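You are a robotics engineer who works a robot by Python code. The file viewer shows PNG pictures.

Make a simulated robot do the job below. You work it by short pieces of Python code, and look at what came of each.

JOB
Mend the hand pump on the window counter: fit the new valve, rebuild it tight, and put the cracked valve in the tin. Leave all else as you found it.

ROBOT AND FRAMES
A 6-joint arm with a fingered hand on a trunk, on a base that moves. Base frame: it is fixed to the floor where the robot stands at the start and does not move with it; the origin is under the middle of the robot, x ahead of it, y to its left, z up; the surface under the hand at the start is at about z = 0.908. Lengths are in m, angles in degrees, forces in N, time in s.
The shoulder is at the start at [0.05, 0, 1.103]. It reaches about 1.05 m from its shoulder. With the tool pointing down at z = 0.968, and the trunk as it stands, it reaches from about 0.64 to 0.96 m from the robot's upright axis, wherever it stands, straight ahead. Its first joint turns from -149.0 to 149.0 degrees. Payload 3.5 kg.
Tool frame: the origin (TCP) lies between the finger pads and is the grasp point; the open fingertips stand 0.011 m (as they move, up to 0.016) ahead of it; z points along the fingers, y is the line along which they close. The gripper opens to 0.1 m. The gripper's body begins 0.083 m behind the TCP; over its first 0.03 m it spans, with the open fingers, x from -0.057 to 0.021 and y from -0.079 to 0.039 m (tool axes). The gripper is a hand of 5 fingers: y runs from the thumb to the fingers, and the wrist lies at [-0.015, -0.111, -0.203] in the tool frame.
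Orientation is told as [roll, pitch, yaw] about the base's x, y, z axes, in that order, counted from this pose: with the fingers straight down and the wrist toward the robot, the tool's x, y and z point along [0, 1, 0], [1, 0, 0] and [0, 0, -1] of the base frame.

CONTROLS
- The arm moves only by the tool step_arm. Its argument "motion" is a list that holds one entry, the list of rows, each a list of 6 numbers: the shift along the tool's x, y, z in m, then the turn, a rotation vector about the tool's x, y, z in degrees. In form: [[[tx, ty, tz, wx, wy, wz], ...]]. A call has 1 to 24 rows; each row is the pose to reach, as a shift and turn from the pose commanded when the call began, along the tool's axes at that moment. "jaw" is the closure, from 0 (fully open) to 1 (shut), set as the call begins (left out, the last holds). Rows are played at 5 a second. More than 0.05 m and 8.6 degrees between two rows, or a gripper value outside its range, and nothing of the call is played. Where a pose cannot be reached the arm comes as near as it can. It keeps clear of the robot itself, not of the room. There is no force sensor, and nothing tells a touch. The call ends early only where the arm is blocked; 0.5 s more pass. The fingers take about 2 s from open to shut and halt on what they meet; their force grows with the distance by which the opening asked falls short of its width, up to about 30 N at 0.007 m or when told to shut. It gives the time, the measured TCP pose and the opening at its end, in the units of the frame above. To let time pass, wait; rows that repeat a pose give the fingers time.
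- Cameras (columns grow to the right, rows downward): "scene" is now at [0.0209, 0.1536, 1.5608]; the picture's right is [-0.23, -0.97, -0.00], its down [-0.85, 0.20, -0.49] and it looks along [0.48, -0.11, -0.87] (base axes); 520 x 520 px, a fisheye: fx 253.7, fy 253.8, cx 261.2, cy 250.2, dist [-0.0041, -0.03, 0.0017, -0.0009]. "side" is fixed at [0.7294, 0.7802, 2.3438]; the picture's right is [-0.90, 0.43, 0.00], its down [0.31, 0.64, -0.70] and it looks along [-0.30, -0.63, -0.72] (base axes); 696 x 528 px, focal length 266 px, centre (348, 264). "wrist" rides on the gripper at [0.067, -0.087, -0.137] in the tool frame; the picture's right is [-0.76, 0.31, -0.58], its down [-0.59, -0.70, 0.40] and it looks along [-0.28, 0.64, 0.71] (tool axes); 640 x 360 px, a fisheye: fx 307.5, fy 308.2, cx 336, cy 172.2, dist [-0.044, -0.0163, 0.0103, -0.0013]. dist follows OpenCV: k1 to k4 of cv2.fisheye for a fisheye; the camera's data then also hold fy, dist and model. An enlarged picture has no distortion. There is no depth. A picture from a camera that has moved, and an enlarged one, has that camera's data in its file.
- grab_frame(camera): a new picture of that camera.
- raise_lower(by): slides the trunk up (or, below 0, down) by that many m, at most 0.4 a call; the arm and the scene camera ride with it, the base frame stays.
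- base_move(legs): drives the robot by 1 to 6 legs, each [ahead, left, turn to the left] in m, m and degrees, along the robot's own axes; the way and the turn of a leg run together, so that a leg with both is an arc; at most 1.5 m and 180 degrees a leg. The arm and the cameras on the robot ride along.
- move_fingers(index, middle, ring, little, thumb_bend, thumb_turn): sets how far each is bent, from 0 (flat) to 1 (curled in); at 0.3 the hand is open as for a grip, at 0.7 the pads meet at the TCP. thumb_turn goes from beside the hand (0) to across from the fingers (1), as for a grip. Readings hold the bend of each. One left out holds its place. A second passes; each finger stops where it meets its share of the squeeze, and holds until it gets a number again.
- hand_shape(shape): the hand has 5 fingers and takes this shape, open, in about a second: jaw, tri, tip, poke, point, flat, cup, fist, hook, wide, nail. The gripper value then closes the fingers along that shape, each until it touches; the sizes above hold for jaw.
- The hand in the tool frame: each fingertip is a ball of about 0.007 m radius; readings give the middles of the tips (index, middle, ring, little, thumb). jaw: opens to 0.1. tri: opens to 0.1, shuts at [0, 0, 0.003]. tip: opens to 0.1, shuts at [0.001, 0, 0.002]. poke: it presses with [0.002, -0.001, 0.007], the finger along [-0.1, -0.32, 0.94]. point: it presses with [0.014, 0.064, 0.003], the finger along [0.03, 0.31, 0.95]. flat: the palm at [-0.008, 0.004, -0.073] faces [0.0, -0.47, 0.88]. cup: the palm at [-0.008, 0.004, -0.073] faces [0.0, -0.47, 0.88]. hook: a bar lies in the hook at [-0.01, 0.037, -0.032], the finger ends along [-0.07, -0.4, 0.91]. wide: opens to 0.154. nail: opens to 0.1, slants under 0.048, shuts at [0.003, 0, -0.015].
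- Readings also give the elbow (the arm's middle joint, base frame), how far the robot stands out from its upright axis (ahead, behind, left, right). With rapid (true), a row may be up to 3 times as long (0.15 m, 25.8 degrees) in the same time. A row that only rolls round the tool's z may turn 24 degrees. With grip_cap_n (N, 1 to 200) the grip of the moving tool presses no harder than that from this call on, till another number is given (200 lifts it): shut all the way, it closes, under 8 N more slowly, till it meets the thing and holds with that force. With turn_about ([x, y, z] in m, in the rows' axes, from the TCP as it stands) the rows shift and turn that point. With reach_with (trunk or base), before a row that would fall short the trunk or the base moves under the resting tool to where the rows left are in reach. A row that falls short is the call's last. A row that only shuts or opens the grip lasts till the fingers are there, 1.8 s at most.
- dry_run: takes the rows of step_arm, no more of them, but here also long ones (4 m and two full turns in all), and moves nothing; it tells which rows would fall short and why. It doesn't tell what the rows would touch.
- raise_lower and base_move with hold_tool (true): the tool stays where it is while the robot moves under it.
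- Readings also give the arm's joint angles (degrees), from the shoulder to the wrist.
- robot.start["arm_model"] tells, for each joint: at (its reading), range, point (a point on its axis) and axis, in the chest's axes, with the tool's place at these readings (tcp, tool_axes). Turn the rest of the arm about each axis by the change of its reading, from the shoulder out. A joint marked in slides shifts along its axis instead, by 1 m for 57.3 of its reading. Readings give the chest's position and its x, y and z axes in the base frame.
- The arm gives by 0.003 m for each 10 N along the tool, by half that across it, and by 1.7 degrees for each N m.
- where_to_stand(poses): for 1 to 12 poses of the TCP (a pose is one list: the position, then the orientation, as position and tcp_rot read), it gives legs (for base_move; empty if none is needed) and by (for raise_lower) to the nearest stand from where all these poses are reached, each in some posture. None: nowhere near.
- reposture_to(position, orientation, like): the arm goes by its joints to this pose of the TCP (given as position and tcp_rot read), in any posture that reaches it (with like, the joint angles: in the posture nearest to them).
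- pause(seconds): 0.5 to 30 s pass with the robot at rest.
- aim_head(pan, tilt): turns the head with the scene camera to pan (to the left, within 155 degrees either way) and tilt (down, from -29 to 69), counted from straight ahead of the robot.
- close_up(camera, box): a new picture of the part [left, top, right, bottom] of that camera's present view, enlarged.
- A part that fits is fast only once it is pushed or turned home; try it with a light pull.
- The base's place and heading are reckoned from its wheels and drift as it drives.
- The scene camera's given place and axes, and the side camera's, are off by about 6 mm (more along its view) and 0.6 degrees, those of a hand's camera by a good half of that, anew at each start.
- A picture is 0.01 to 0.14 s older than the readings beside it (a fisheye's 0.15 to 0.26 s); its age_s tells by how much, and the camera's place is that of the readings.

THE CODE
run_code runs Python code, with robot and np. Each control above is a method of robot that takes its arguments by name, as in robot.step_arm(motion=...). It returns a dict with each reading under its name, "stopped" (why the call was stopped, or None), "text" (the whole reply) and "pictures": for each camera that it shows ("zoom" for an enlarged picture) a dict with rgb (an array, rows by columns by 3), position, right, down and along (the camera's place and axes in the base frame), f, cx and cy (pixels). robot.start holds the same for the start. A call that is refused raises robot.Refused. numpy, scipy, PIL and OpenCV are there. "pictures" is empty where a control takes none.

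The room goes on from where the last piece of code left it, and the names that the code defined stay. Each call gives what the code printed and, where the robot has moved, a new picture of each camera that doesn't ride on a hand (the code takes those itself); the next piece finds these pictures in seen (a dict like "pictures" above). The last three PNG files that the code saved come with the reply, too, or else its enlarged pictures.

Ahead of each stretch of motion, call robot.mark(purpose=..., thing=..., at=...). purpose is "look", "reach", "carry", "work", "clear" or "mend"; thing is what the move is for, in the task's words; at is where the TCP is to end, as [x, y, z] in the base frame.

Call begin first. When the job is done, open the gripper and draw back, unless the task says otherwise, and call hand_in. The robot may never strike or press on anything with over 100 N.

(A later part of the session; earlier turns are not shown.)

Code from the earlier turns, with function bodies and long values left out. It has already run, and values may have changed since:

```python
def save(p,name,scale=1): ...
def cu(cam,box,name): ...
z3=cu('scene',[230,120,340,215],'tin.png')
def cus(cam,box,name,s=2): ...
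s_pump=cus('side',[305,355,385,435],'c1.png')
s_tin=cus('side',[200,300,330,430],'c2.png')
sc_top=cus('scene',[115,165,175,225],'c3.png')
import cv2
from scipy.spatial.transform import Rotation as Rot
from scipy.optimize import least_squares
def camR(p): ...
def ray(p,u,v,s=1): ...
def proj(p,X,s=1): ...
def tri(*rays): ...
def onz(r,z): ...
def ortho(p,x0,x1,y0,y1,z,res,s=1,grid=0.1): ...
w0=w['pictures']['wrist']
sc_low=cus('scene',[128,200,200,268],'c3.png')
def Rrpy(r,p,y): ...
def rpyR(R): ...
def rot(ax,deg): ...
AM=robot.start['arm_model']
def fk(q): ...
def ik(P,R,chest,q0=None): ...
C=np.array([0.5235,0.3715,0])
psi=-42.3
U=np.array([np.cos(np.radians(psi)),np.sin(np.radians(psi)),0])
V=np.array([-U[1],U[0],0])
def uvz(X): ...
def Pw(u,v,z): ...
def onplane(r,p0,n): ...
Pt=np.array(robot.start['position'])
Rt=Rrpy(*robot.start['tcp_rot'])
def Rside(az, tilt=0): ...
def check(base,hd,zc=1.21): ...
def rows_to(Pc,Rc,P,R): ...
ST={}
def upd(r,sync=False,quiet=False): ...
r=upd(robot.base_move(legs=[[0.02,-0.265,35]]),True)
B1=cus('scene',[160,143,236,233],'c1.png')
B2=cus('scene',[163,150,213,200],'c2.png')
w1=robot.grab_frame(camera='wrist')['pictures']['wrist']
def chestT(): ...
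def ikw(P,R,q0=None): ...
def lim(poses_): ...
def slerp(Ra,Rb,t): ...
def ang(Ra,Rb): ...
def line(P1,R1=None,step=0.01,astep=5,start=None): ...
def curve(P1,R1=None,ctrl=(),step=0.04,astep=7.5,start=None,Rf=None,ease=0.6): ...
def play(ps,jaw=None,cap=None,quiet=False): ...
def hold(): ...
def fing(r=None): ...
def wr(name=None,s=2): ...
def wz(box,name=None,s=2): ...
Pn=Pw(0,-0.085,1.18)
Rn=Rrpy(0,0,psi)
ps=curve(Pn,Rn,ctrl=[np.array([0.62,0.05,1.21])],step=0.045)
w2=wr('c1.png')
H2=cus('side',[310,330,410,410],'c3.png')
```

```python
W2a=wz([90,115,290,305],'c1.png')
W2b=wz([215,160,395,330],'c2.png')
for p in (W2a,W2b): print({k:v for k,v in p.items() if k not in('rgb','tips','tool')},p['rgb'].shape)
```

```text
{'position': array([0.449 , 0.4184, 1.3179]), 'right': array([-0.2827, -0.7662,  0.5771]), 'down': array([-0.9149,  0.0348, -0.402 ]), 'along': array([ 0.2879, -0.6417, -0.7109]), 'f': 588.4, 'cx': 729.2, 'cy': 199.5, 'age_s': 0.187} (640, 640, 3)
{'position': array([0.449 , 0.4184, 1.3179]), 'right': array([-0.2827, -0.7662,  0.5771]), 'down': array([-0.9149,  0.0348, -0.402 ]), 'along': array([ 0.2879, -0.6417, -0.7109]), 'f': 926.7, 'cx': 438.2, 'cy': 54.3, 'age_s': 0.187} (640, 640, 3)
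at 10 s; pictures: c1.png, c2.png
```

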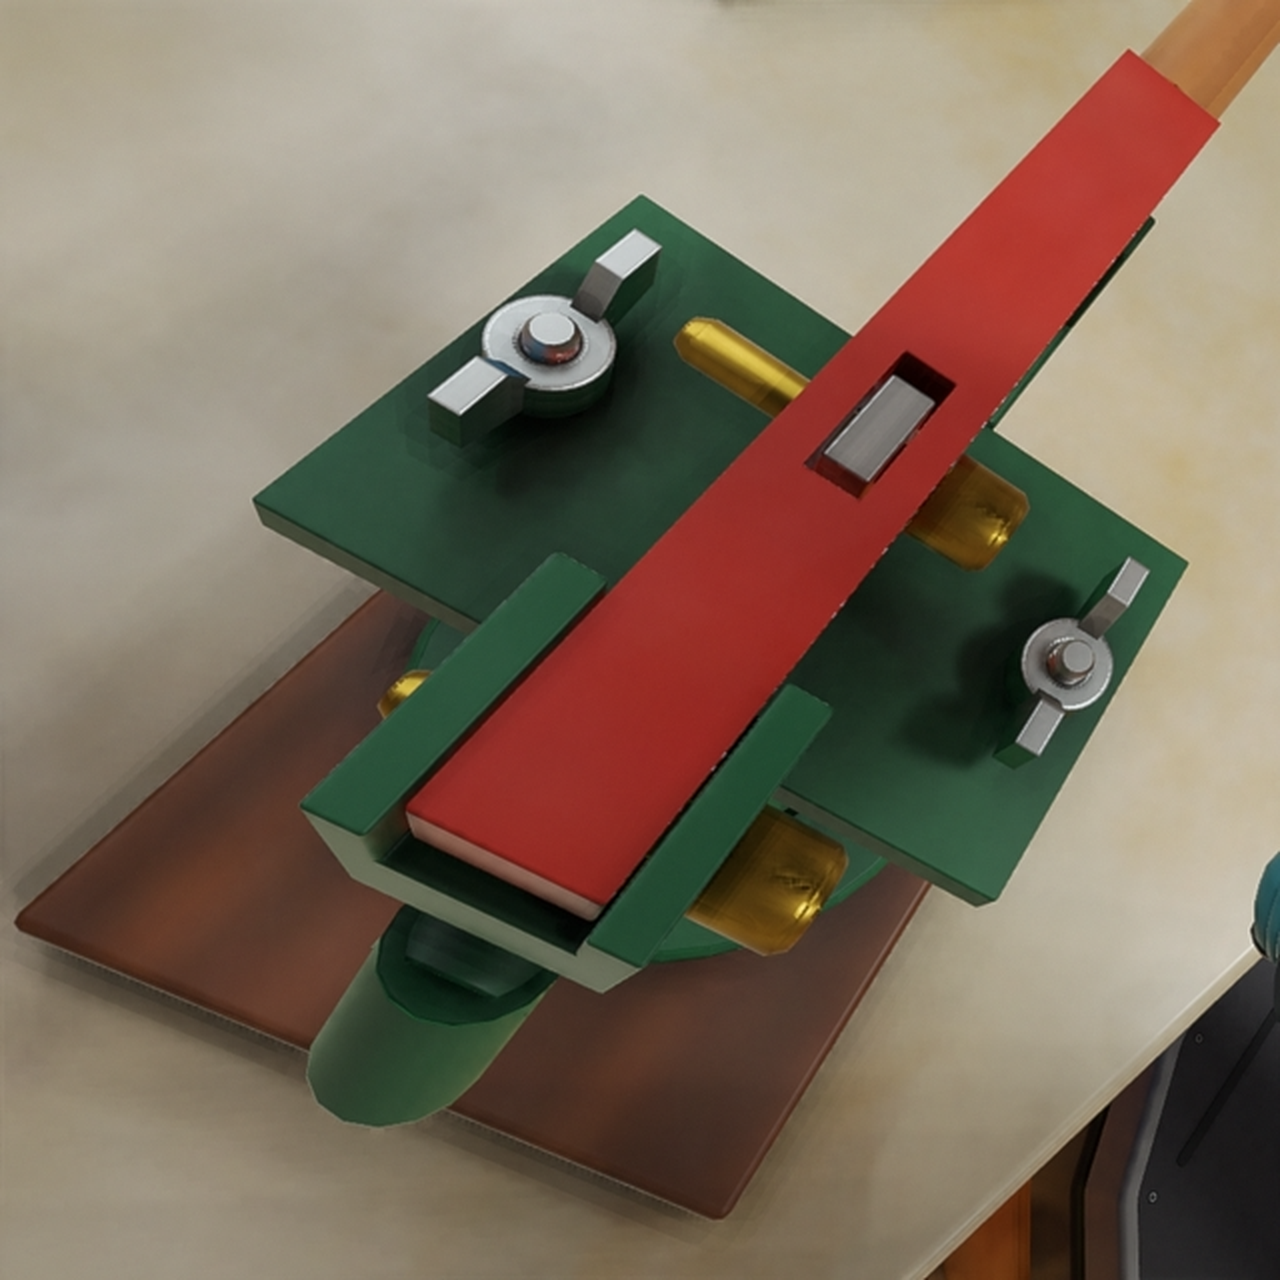

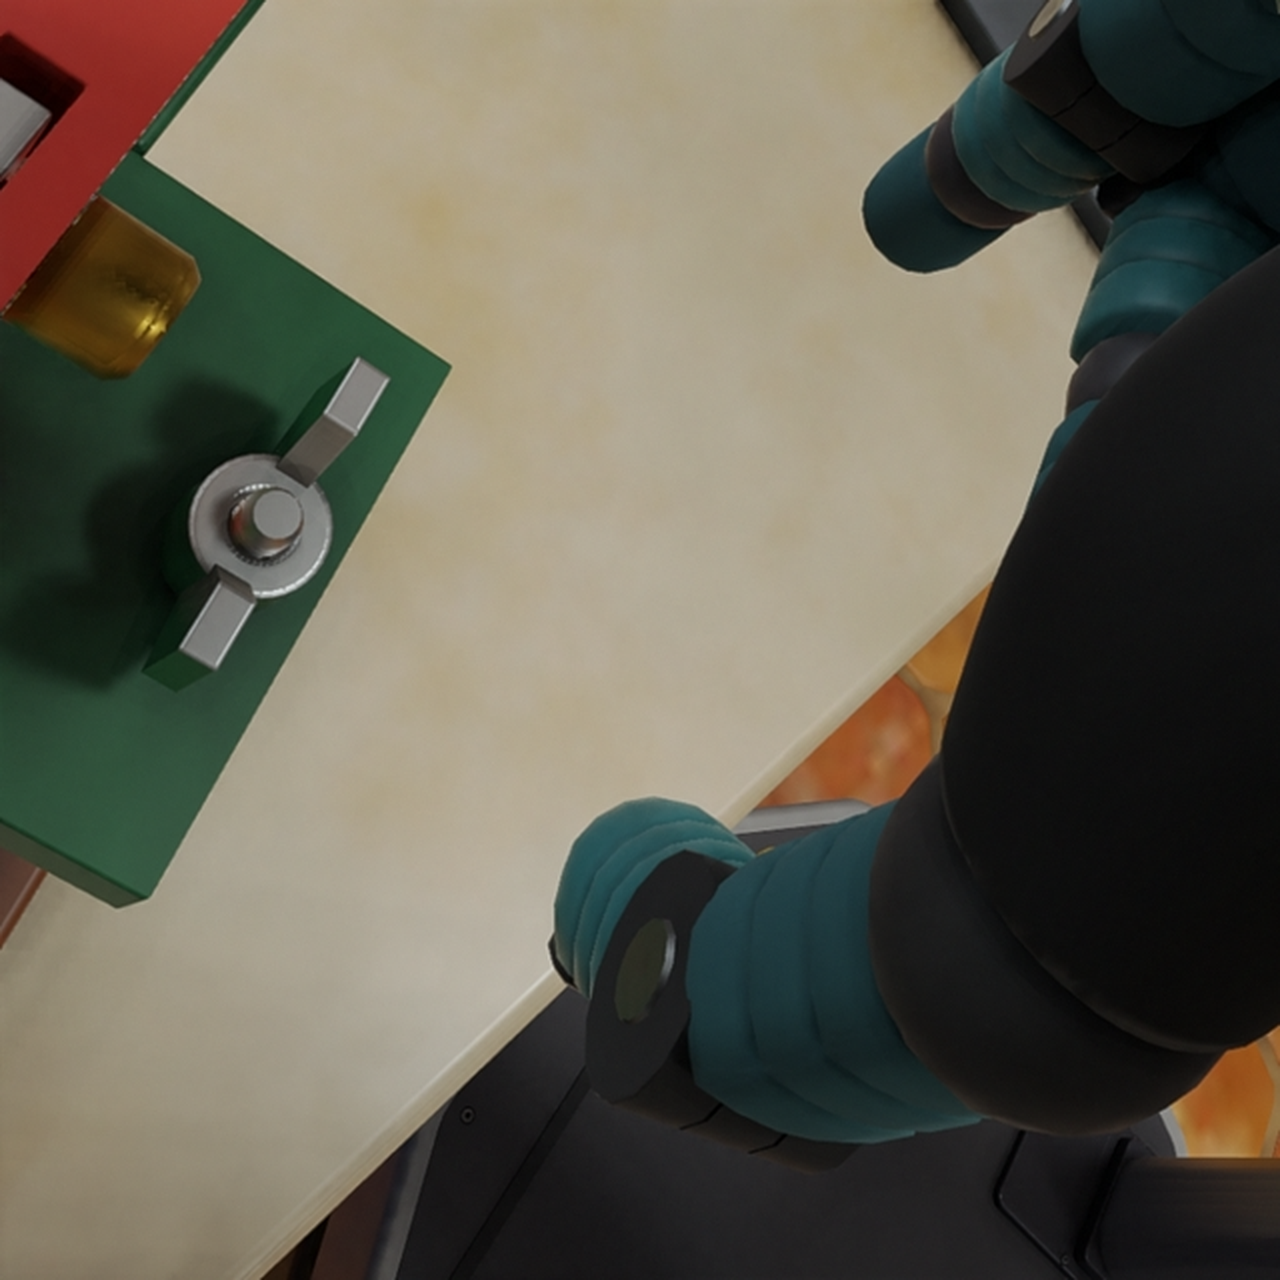

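```python
CAL={'wrist':np.zeros(6),'side':np.zeros(6),'scene':np.zeros(6),'scene0':np.zeros(6)}
def cal(p,kind,c=None):
    c=CAL[kind] if c is None else c
    R=camR(p); q=dict(p); Rn_=R@Rot.from_rotvec(c[3:]).as_matrix()
    q['position']=np.array(p['position'])+R@c[:3]; q['right'],q['down'],q['along']=Rn_.T
    return q
OBS=[]
def ob(p,kind,d,s=2,sig=2.0):
    for k,uv in d.items(): OBS.append((p,kind,k,np.array(uv,float),s,sig))
FIX={}
ob(s_pump,'side',{'lev_hn':(498,233),'lev_hf':(476,293),'lev_pf':(968,447),'lev_pn':(980,378),'pl_hn':(711,203),'pl_pn':(923,265),'pl_hf':(598,570),'pl_pf':(828,633),'rodn':(806,249),'rodf':(721,547),'slot_hn':(734,325),'slot_pf':(798,375),'forkn':(997,357),'base_pn':(1068,433),'base_pf':(969,872),'base_hf':(447,699),'wn_h':(762,229),'wn_p':(851,256),'wf_h':(673,525),'wf_p':(768,557)})
ob(s_tin,'side',{'mat1':(1143,254),'mat2':(719,623),'mat3':(509,373),'stem':(728,477),'cardl':(958,968)})
ob(B2,'scene',{'lev_hn':(902,236),'lev_hf':(862,167),'lev_pf':(49,436),'pl_hn':(778,709),'pl_pn':(415,841),'rodn':(549,665),'slot_hn':(482,348),'slot_pf':(347,360),'forkn':(71,538),'wn_h':(620,620),'wn_p':(465,676),'base_hf':(936,687)})
ob(B1,'scene',{'base_pn':(337,977),'base_hn':(846,777),'cardl':(897,333)})
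ob(sc_top,'scene0',{'lev_hn':(826,123),'lev_hf':(738,91),'lev_pf':(99,659),'pl_hn':(944,616),'pl_pn':(682,888),'rodn':(724,661),'slot_hn':(495,391),'slot_pf':(366,460),'forkn':(192,742),'wn_h':(770,588),'wn_p':(655,703)})
ob(sc_low,'scene0',{'base_pn':(506,917),'base_hn':(1000,322),'base_pf':(14,648)})
ob(z3,'scene0',{'mat1':(262,461),'mat2':(14,199),'mat3':(236,100),'stem':(102,181)},s=1,sig=1.5)
ob(W2a,'wrist',{'lev_hn':(1220,123),'lev_hf':(1128,49),'lev_pf':(405,809),'lev_pn':(602,907),'pl_hn':(1189,564),'pl_pn':(996,899),'pl_hf':(640,194),'pl_pf':(252,498),'rodn':(1077,656),'rodf':(551,330),'slot_hn':(957,385),'slot_pf':(804,464),'forkn':(643,968),'base_pn':(722,1214),'base_pf':(16,916),'wn_h':(1129,581),'wn_p':(1040,727),'wf_h':(628,254),'wf_p':(468,387)},sig=2.5)
ob(w2,'wrist',{'stem':(659,146),'mat2':(591,148),'cardl':(343,164)},sig=2)
ob(w1,'wrist',{'stem':(326,309),'mat2':(336,226),'mat3':(558,486)},sig=1.5)
Pm,Rm=W2b['tool']
FIX['i2']=Pm+Rm@W2b['tips'][0]; FIX['t2']=Pm+Rm@W2b['tips'][4]
ob(W2b,'wrist',{'i2':(922,213)},sig=6); ob(W2b,'wrist',{'t2':(652,900)},sig=15)
ob(H2,'side',{'i2':(534,374),'t2':(752,440)},sig=3)
PTS={}
def bundle(verbose=True):
    names=sorted({o[2] for o in OBS if o[2] not in FIX}); kinds=list(CAL)
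    for k in names:
        if k not in PTS: PTS[k]=tri(*[ray(cal(o[0],o[1]),*o[3],o[4]) for o in OBS if o[2]==k])[0]
    pri={'wrist':(0.003,0.006),'side':(0.008,0.012),'scene':(0.006,0.01),'scene0':(0.008,0.012)}
    groups={}
    for o in OBS: groups.setdefault((id(o[0]),o[1],o[4]),[]).append(o)
    def f(x,det=False):
        cs={k:x[6*i:6*i+6] for i,k in enumerate(kinds)}; X=dict(zip(names,x[6*len(kinds):].reshape(-1,3))); X.update(FIX)
        out=[];d=[]
        for g in groups.values():
            p,kind,s=g[0][0],g[0][1],g[0][4]
            e=proj(cal(p,kind,cs[kind]),np.array([X[o[2]] for o in g]),s)-np.array([o[3] for o in g])
            out.append((e/np.array([o[5] for o in g])[:,None]).ravel()); d+=[(kind,o[2],ee.round(1)) for o,ee in zip(g,e) if np.abs(ee).max()>2*o[5]]
        for k in kinds: out.append(np.r_[cs[k][:3]/pri[k][0],cs[k][3:]/pri[k][1]])
        # level features
        for a,b in LEVEL: out.append([(X[a][2]-X[b][2])/0.0004])
        return d if det else np.concatenate(out)
    x0=np.r_[np.concatenate([CAL[k] for k in kinds]),np.concatenate([PTS[k] for k in names])]
    sol=least_squares(f,x0,loss='soft_l1',x_scale=0.001)
    for i,k in enumerate(kinds): CAL[k]=sol.x[6*i:6*i+6]
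    PTS.update(dict(zip(names,sol.x[6*len(kinds):].reshape(-1,3))))
    sd=np.sqrt(np.diag(np.linalg.inv(sol.jac.T@sol.jac)))
    if verbose:
        print('cost',sol.cost,'outliers',f(sol.x,True))
        for k in kinds: print(k,(CAL[k][:3]*1000).round(1),np.degrees(CAL[k][3:]).round(2))
        for i,k in enumerate(names): print(k,(uvz(PTS[k])*1000).round(1),(sd[6*len(kinds)+3*i:6*len(kinds)+3*i+3]*1000).round(1))
LEVEL=[('pl_hn','pl_pn'),('pl_hn','pl_hf'),('pl_hn','pl_pf'),('base_pn','base_pf'),('base_pn','base_hf'),('base_pn','base_hn'),('mat1','mat2'),('mat1','mat3'),('rodn','rodf')]
bundle()
```

```text
cost 46.18259760010523 outliers [('side', 'lev_hf', array([-0.3,  4.2])), ('side', 'lev_pf', array([-4.3, -0.4])), ('side', 'pl_pf', array([-2.9,  9.2])), ('scene0', 'forkn', array([13.4, -4.4])), ('wrist', 'mat2', array([ -7.7, -21.3]))]
wrist [ 1.9 -1.3 -2.3] [ 0.06  0.26 -0.25]
side [ 9.8 -0.9  0.6] [ 0.29 -0.58  0.1 ]
scene [ 3.9 -8.  -1.2] [-0.01 -0.38  0.61]
scene0 [ 2.3 -6.6 -0.3] [-0.06 -0.54  0.34]
base_hf [101.8  77.7 930.5] [1.  1.2 2.1]
base_hn [102.3 -78.9 930.5] [1.3 1.2 2.1]
base_pf [-95.7  77.  930.4] [1.2 1.3 2.1]
base_pn [-94.9 -80.  930.5] [1.1 1.4 2.1]
cardl [221.8 158.6 906.1] [1.4 1.4 2.6]
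forkn [ -73.1  -22.1 1138. ] [0.7 1.  1.7]
lev_hf [ 101.7    9.8 1137. ] [0.8 0.9 1.7]
lev_hn [ 101.9  -13.2 1137. ] [0.7 0.9 1.6]
lev_pf [ -69.2    9.3 1137.2] [0.7 1.  1.7]
lev_pn [ -69.2  -14.2 1135.6] [0.7 1.  2.6]
mat1 [ 288.  -317.   912.6] [1.8 2.1 2.5]
mat2 [457.5  19.2 912.6] [1.3 1.3 2.5]
mat3 [688.2 -96.  912.6] [1.8 1.4 2.6]
pl_hf [  41.7   63.9 1080.2] [0.8 0.9 1.7]
pl_hn [  42.1  -67.4 1080.2] [0.6 1.  1.6]
pl_pf [ -37.7   63.1 1080.4] [1.  1.  1.7]
pl_pn [ -36.5  -67.6 1080.1] [0.7 1.1 1.6]
rodf [   2.2   50.  1098.5] [0.8 0.9 1.7]
rodn [   2.6  -53.6 1098.6] [0.6 1.  1.6]
slot_hn [  14.8   -6.7 1137.4] [0.6 0.9 1.6]
slot_pf [ -10.2    2.5 1137.2] [0.6 0.9 1.6]
stem [486.4 -60.5 941.4] [1.2 1.3 2.5]
wf_h [  18.8   50.  1103.3] [0.9 0.9 2.1]
wf_p [ -14.    49.9 1102.3] [0.8 0.9 2. ]
wn_h [  18.8  -53.8 1103.7] [0.6 1.  1.6]
wn_p [ -14.   -53.8 1103.5] [0.6 1.  1.6]
at 10 s; pictures: none, as the robot has not moved
```

```python
def setframe():
    global C,U,V,psi
    C=(PTS['rodn']+PTS['rodf'])/2; C[2]=0
    d=PTS['rodf']-PTS['rodn']; psi=np.degrees(np.arctan2(d[1],d[0]))-90
    U=np.array([np.cos(np.radians(psi)),np.sin(np.radians(psi)),0]); V=np.array([-U[1],U[0],0]); print('C',C,'psi',psi,'half',np.linalg.norm(d)/2)
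OBS[:]=[o for o in OBS if not((o[0] is w2 and o[2]=='mat2') or (o[1]=='scene0' and o[2]=='forkn') or (o[1]=='side' and o[2]=='pl_pf'))]
bundle(False); setframe()
play(curve(Pw(0,-0.0518,1.126),Rrpy(0,0,psi),ctrl=[Pw(0,-0.058,1.16)],step=0.02))
W3a=wz([85,110,385,340],'c1.png')
H3=cus('side',[320,345,390,415],'c2.png')
print({k:v for k,v in W3a.items() if k not in('rgb','tips','tool')})
for k in ('rodn','rodf','pl_hn','pl_hf','pl_pf','pl_pn','wn_h','wn_p','slot_hn','lev_pf'): print(k,proj(cal(W3a,'wrist'),PTS[k],2).round(0))
```

```text
C [0.524  0.3685 0.    ] psi -42.18272964581336 half 0.05172593310034817
t 10.8 stop None pos [0.4905 0.3301 1.1254] rpy [-0.1, -0.2, -42.2] gap 0.0615 err mm [ 1.2 -0.  -0.6] deg [-0.21 -0.08 -0.02] q [ -32.1  100.1    0.    11.3  -37.3 -109.6   99.2] chest z 1.2098
{'position': array([0.4729, 0.44  , 1.2619]), 'right': array([-0.2845, -0.7638,  0.5795]), 'down': array([-0.9156,  0.0372, -0.4004]), 'along': array([ 0.2842, -0.6444, -0.7099]), 'f': 401.1, 'cx': 566.6, 'cy': 188.4, 'age_s': 0.178}
rodn [[1057.  575.]]
rodf [[661. 312.]]
pl_hn [[1110.  498.]]
pl_hf [[706. 207.]]
pl_pf [[427. 451.]]
pl_pn [[1001.  769.]]
wn_h [[1092.  515.]]
wn_p [[1043.  634.]]
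slot_hn [[997. 357.]]
lev_pf [[622. 735.]]
at 11 s; pictures: scene, side, c1.png, c2.png
```

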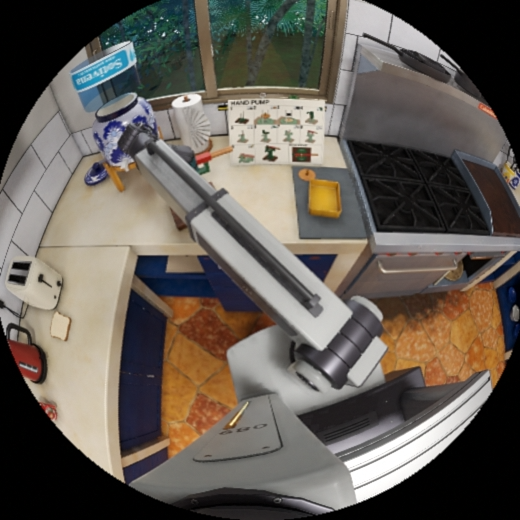

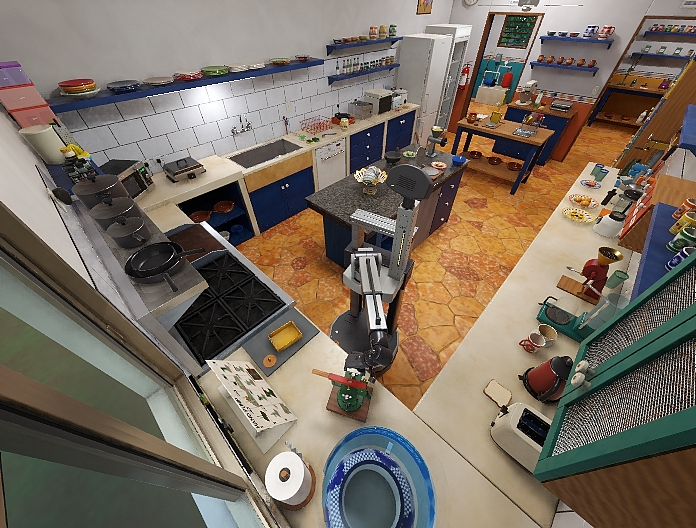

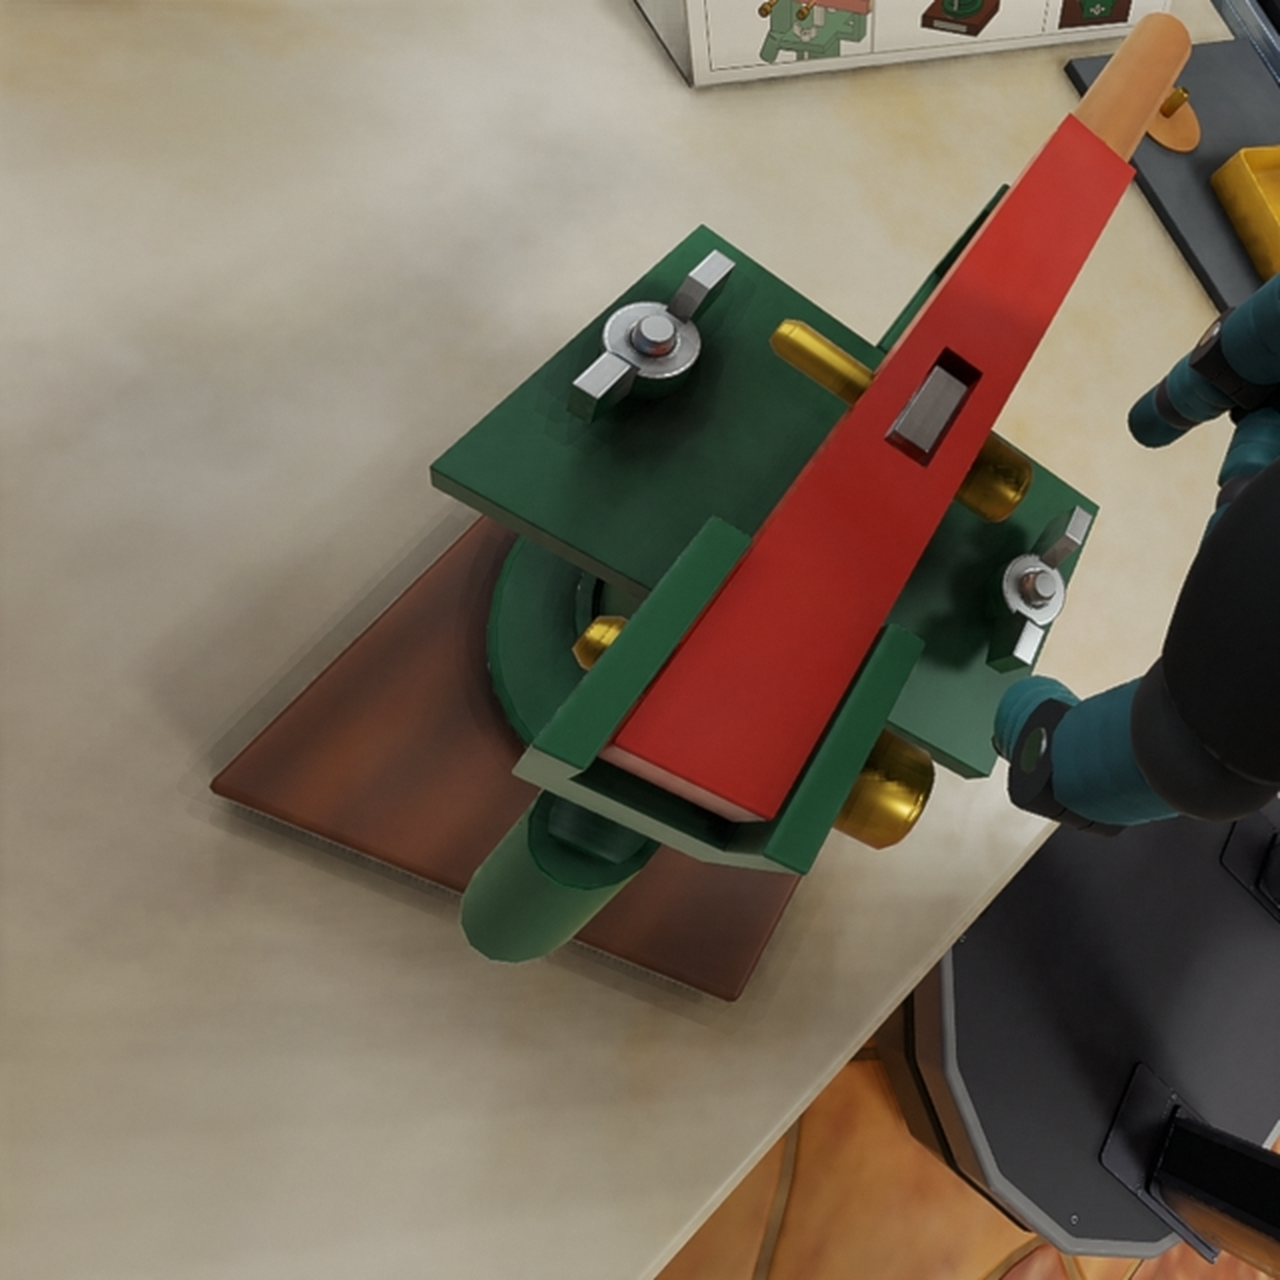

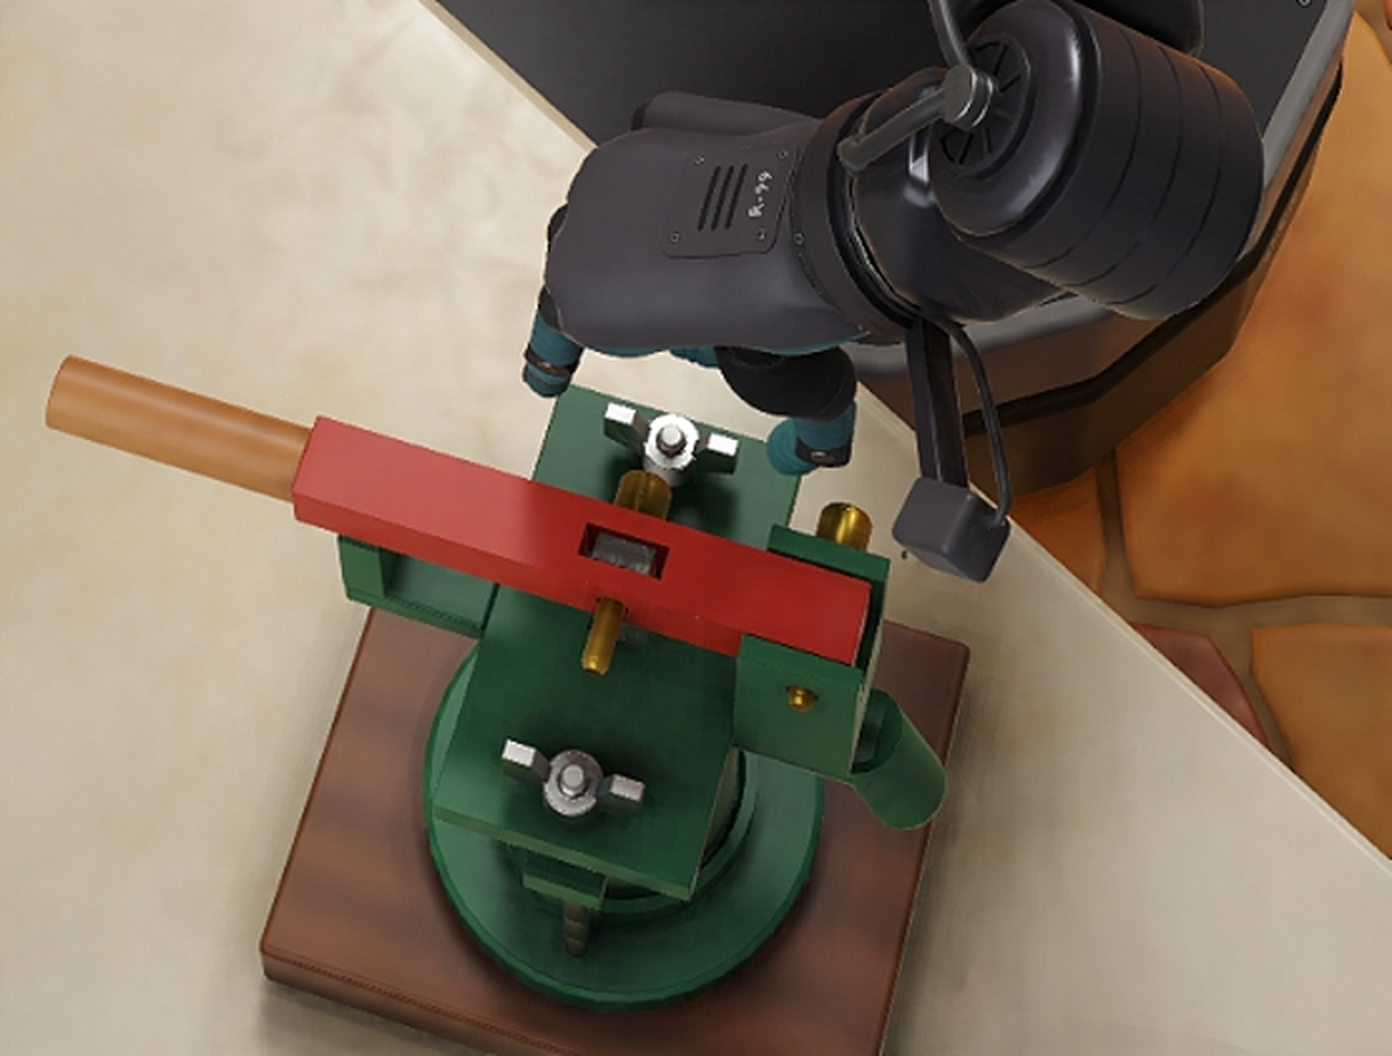

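```python
# constant camera mount in the tool frame (from the readings)
ms=[]
for p in (w2,W3a):
    Pm,Rm=p['tool']; ms.append(np.r_[Rm.T@(p['position']-Pm),Rot.from_matrix(Rm.T@camR(p)).as_rotvec()])
Pm,Rm=Pt,Rt; ms.append(np.r_[Rm.T@(w0['position']-Pm),Rot.from_matrix(Rm.T@camR(w0)).as_rotvec()])
print(np.array(ms)); MNT=np.mean(ms,0); MR=Rot.from_rotvec(MNT[3:]).as_matrix()
def toolof(p):
    R=camR(p)@MR.T; return np.array(p['position'])-R@MNT[:3],R
STOP={}   # id -> dict(P,R measured, cmd, corr)
def newstop(sid,p,cmd=None):
    P,R=toolof(p); STOP[sid]=dict(P=P,R=R,cmd=cmd or (ST['P'].copy(),ST['R'].copy()),c=np.zeros(6))
def stoppose(sid,c=None):
    s=STOP[sid]; c=s['c'] if c is None else c
    return s['P']+c[:3],Rot.from_rotvec(c[3:]).as_matrix()@s['R']
def wcam(p,P,R,c=None):
    q=dict(p); q['position']=P+R@MNT[:3]; q['right'],q['down'],q['along']=(R@MR).T
    return cal(q,'wrist',c)
newstop(1,w1,cmd=toolof(w1)); newstop(2,w2,cmd=(Pn,Rn)); newstop(3,W3a)
w1['sid']=1
for p in (w2,W2a,W2b): p['sid']=2
W3a['sid']=3
TIPS={'i2':(2,W2b['tips'][0]),'t2':(2,W2b['tips'][4]),'i3':(3,W3a['tips'][0]),'t3':(3,W3a['tips'][4])}
def camof(p,kind,cs=None,sc=None):
    c=cs[kind] if cs else CAL[kind]
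    if kind=='wrist' and 'sid' in p: return wcam(p,*stoppose(p['sid'],sc[p['sid']] if sc else None),c)
    return cal(p,kind,c)
def bundle(verbose=True,show=None):
    names=sorted({o[2] for o in OBS if o[2] not in TIPS}); kinds=list(CAL); sids=list(STOP)
    for k in names:
        if k not in PTS: PTS[k]=tri(*[ray(camof(o[0],o[1]),*o[3],o[4]) for o in OBS if o[2]==k])[0]
    pri={'wrist':(0.003,0.006),'side':(0.008,0.012),'scene':(0.006,0.01),'scene0':(0.008,0.012)}
    groups={}
    for o in OBS: groups.setdefault((id(o[0]),o[1],o[4]),[]).append(o)
    nk=6*len(kinds); ns=nk+6*len(sids)
    def f(x,det=False):
        cs={k:x[6*i:6*i+6] for i,k in enumerate(kinds)}; sc={k:x[nk+6*i:nk+6*i+6] for i,k in enumerate(sids)}
        X=dict(zip(names,x[ns:].reshape(-1,3)))
        for k,(sid,t) in TIPS.items():
            P,R=stoppose(sid,sc[sid]); X[k]=P+R@t
        out=[];d=[]
        for g in groups.values():
            p,kind,s=g[0][0],g[0][1],g[0][4]
            e=proj(camof(p,kind,cs,sc),np.array([X[o[2]] for o in g]),s)-np.array([o[3] for o in g])
            out.append((e/np.array([o[5] for o in g])[:,None]).ravel())
            if det: d+=[(kind,p.get('sid'),o[2],ee.round(1)) for o,ee in zip(g,e) if np.abs(ee).max()>2*o[5]]
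        for k in kinds: out.append(np.r_[cs[k][:3]/pri[k][0],cs[k][3:]/pri[k][1]])
        for k in sids: out.append(np.r_[sc[k][:3]/0.0007,sc[k][3:]/0.003])
        for a,b in LEVEL: out.append([(X[a][2]-X[b][2])/0.0004])
        return d if det else np.concatenate(out)
    x0=np.r_[np.concatenate([CAL[k] for k in kinds]),np.concatenate([STOP[k]['c'] for k in sids]),np.concatenate([PTS[k] for k in names])]
    sol=least_squares(f,x0,loss='soft_l1',x_scale=0.001,max_nfev=25)
    for i,k in enumerate(kinds): CAL[k]=sol.x[6*i:6*i+6]
    for i,k in enumerate(sids): STOP[k]['c']=sol.x[nk+6*i:nk+6*i+6]
    PTS.update(dict(zip(names,sol.x[ns:].reshape(-1,3))))
    sd=np.sqrt(np.diag(np.linalg.inv(sol.jac.T@sol.jac)))
    print('cost',sol.cost,'outliers',f(sol.x,True))
    if verbose:
        for k in kinds: print(k,(CAL[k][:3]*1000).round(1),np.degrees(CAL[k][3:]).round(2))
        for k in sids:
            P,R=stoppose(k); print('stop',k,'corr',(STOP[k]['c'][:3]*1000).round(1),np.degrees(STOP[k]['c'][3:]).round(2),'vs cmd',((P-STOP[k]['cmd'][0])*1000).round(1),np.degrees(Rot.from_matrix(R@STOP[k]['cmd'][1].T).as_rotvec()).round(2))
        for i,k in enumerate(names):
            if show is None or k in show: print(k,(uvz(PTS[k])*1000).round(1),(sd[ns+3*i:ns+3*i+3]*1000).round(1))
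ob(W3a,'wrist',{'lev_hn':(1135,171),'lev_hf':(1070,113),'lev_pf':(611,742),'lev_pn':(773,819),'pl_hn':(1099,507),'pl_hf':(702,224),'pl_pf':(430,466),'rodn':(1043,584),'rodf':(657,329),'slot_hn':(983,373),'slot_pf':(885,436),'forkn':(806,874),'base_pn':(735,998),'base_pf':(211,787),'wn_h':(1079,525),'wn_p':(1029,642),'wf_h':(713,270),'wf_p':(603,374),'cardl':(693,87),'mat2':(1071,60),'stem':(1182,92)},sig=2)
ob(W3a,'wrist',{'i3':(1153,422)},sig=3)
ob(H3,'side',{'i3':(547,377),'t3':(791,450)},sig=3)
bundle(show=['rodn','rodf','pl_hn','wn_h','wn_p','wf_h','wf_p','cardl','stem','mat2','base_pn','lev_hn'])
```

```text
[[ 0.0685 -0.0869 -0.1391 -0.6552  0.7952  2.4231]
 [ 0.0694 -0.0864 -0.1369 -0.6588  0.7945  2.4257]
 [ 0.0666 -0.0855 -0.1379 -0.6577  0.7936  2.4229]]
cost 35.730409323985555 outliers [('side', None, 'lev_hf', array([-0.4,  4.4])), ('side', None, 'lev_pf', array([-5. ,  1.6])), ('side', None, 'i3', array([-0.4, -9.3])), ('side', None, 't3', array([ 1.5, -6.8]))]
wrist [ 2.1 -1.7 -3.3] [ 0.01  0.28 -0.29]
side [11.2  1.3  0.3] [ 0.35 -0.63  0.06]
scene [ 4.1 -7.7 -1. ] [-0.12 -0.38  0.56]
scene0 [ 3.6 -4.6 -0.1] [-0.03 -0.56  0.25]
stop 1 corr [-0.  -0.1 -0.1] [-0.04  0.01  0.02] vs cmd [-0.  -0.1 -0.1] [-0.04  0.01  0.02]
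stop 2 corr [-0.3  0.2 -2.8] [-0.06  0.1  -0.08] vs cmd [ 1.1  1.3 -2.6] [-0.15 -0.09  0.1 ]
stop 3 corr [ 0.3 -0.   3. ] [ 0.01 -0.11  0.05] vs cmd [2.  0.8 1.4] [-0.22 -0.19 -0.1 ]
base_pn [-98.3 -78.6 927.6] [1.2 1.3 3.2]
cardl [219.2 159.9 902.5] [1.6 1.4 3.5]
lev_hn [  99.   -11.8 1134.6] [0.8 0.9 2.7]
mat2 [455.2  21.  910.7] [1.6 1.6 3. ]
pl_hn [  39.1  -65.9 1077.5] [0.8 1.  2.8]
rodf [  -0.6   51.7 1095.9] [0.9 0.9 2.8]
rodn [  -0.5  -51.9 1096. ] [0.8 1.  2.8]
stem [483.7 -59.2 939.3] [1.5 1.6 2.9]
wf_h [  15.9   51.6 1100.9] [1. 1. 3.]
wf_p [ -16.9   51.7 1100.4] [0.9 1.  3. ]
wn_h [  15.8  -52.2 1101.2] [0.7 1.  2.8]
wn_p [ -17.1  -52.1 1100.9] [0.8 1.  2.8]
at 11 s; pictures: none, as the robot has not moved
```

```python
import time
time.sleep(0.4)
W3b=wz([85,110,385,340],None)
print(W3b['position'],W3a['position'],W3b['age_s'])
def track(pa,pb,uv,s=2,w=14,srch=14):
    A=cv2.cvtColor(np.asarray(pa['rgb']).astype(np.uint8),cv2.COLOR_RGB2GRAY).astype(np.float32);B=cv2.cvtColor(np.asarray(pb['rgb']).astype(np.uint8),cv2.COLOR_RGB2GRAY).astype(np.float32)
    x,y=int(round(uv[0]/s)),int(round(uv[1]/s))
    T=A[y-w:y+w+1,x-w:x+w+1]; y0=max(0,y-w-srch); x0=max(0,x-w-srch); S=B[y0:y+w+srch+1,x0:x+w+srch+1]
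    m=cv2.matchTemplate(S,T,cv2.TM_CCOEFF_NORMED); j,i=np.unravel_index(m.argmax(),m.shape)
    sp=lambda a,b,c:0.5*(a-c)/(a-2*b+c)
    dx=sp(*m[j,i-1:i+2]) if 0<i<m.shape[1]-1 else 0; dy=sp(*m[j-1:j+2,i]) if 0<j<m.shape[0]-1 else 0
    return np.array([x0+i+dx+w-x,y0+j+dy+w-y])*s
for uv in [(1043,584),(657,329),(430,466),(211,787),(693,87),(773,819),(1153,422)]: print(uv,track(W3a,W3b,uv).round(1))
H3b=robot.close_up(camera='side',box=[320,345,390,415])['pictures']['zoom']
for uv in [(547,377),(791,450),(950,530),(573,775)]: print(uv,track(H3,H3b,uv).round(1))
save(W3b,'c1.png',1)
```

```text
[0.4729 0.44   1.2619] [0.4729 0.44   1.2619] 0.178
(1043, 584) [0. 0.]
(657, 329) [ 0. -0.]
(430, 466) [ 0. -0.]
(211, 787) [-0.  0.]
(693, 87) [-0. -0.]
(773, 819) [-0.1 -0. ]
(1153, 422) [-0.  0.]
(547, 377) [-0.1  0. ]
(791, 450) [-0.  0.]
(950, 530) [0. 0.]
(573, 775) [ 0. -0.]
at 11 s; pictures: c1.png
```

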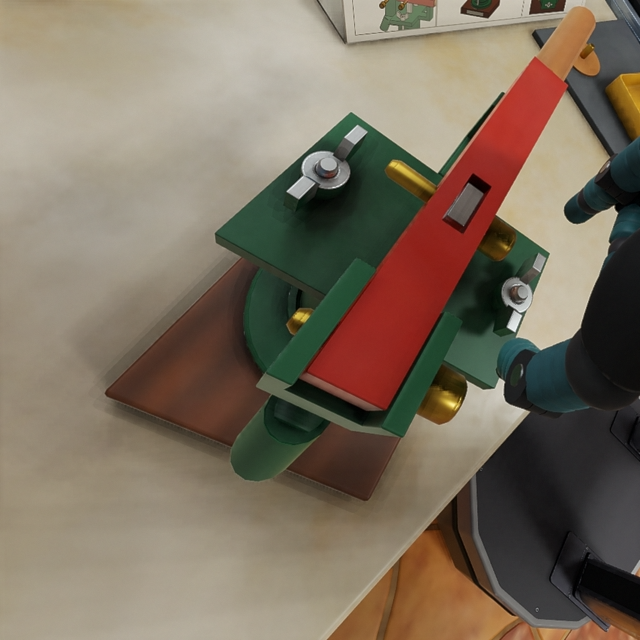

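```python
def settle(ps,start=None):
    # finish the last step in shrinking pieces so that the arm stands when the picture is taken
    a=ps[-2] if len(ps)>1 else (start or (ST['P'],ST['R'])); b=ps[-1]
    return ps[:-1]+[(a[0]+(b[0]-a[0])*t,slerp(a[1],b[1],t)) for t in (0.8,0.97,1.0)]
play(settle(line(Pw(-0.0012,-0.0525,1.101),step=0.01)))
W4a=wz([85,110,385,340],'c1.png')
W4b=wz([270,170,370,310],'c2.png')
H4=cus('side',[320,345,390,415],'c3.png')
newstop(4,W4a); W4a['sid']=W4b['sid']=4
for k in ('rodn','rodf','pl_hn','pl_hf','pl_pf','pl_pn','wn_h','wn_p','slot_hn','lev_pf'): print(k,proj(camof(W4a,'wrist'),PTS[k],2).round(0))
print(STOP[4]['P'])
```

```text
t 11.9 stop None pos [0.4894 0.3309 1.1013] rpy [0.0, -0.2, -42.2] gap 0.0615 err mm [1.5 0.5 0.3] deg [-0.13 -0.15 -0.02] q [ -32.3   98.     0.    11.1  -36.8 -108.   100.6] chest z 1.2098
rodn [[1097.  545.]]
rodf [[672. 249.]]
pl_hn [[1146.  469.]]
pl_hf [[719. 149.]]
pl_pf [[414. 395.]]
pl_pn [[1038.  755.]]
wn_h [[1133.  482.]]
wn_p [[1084.  607.]]
slot_hn [[1040.  298.]]
lev_pf [[627. 695.]]
[0.4882 0.3297 1.1007]
at 12 s; pictures: scene, side, c1.png, c2.png, c3.png
```

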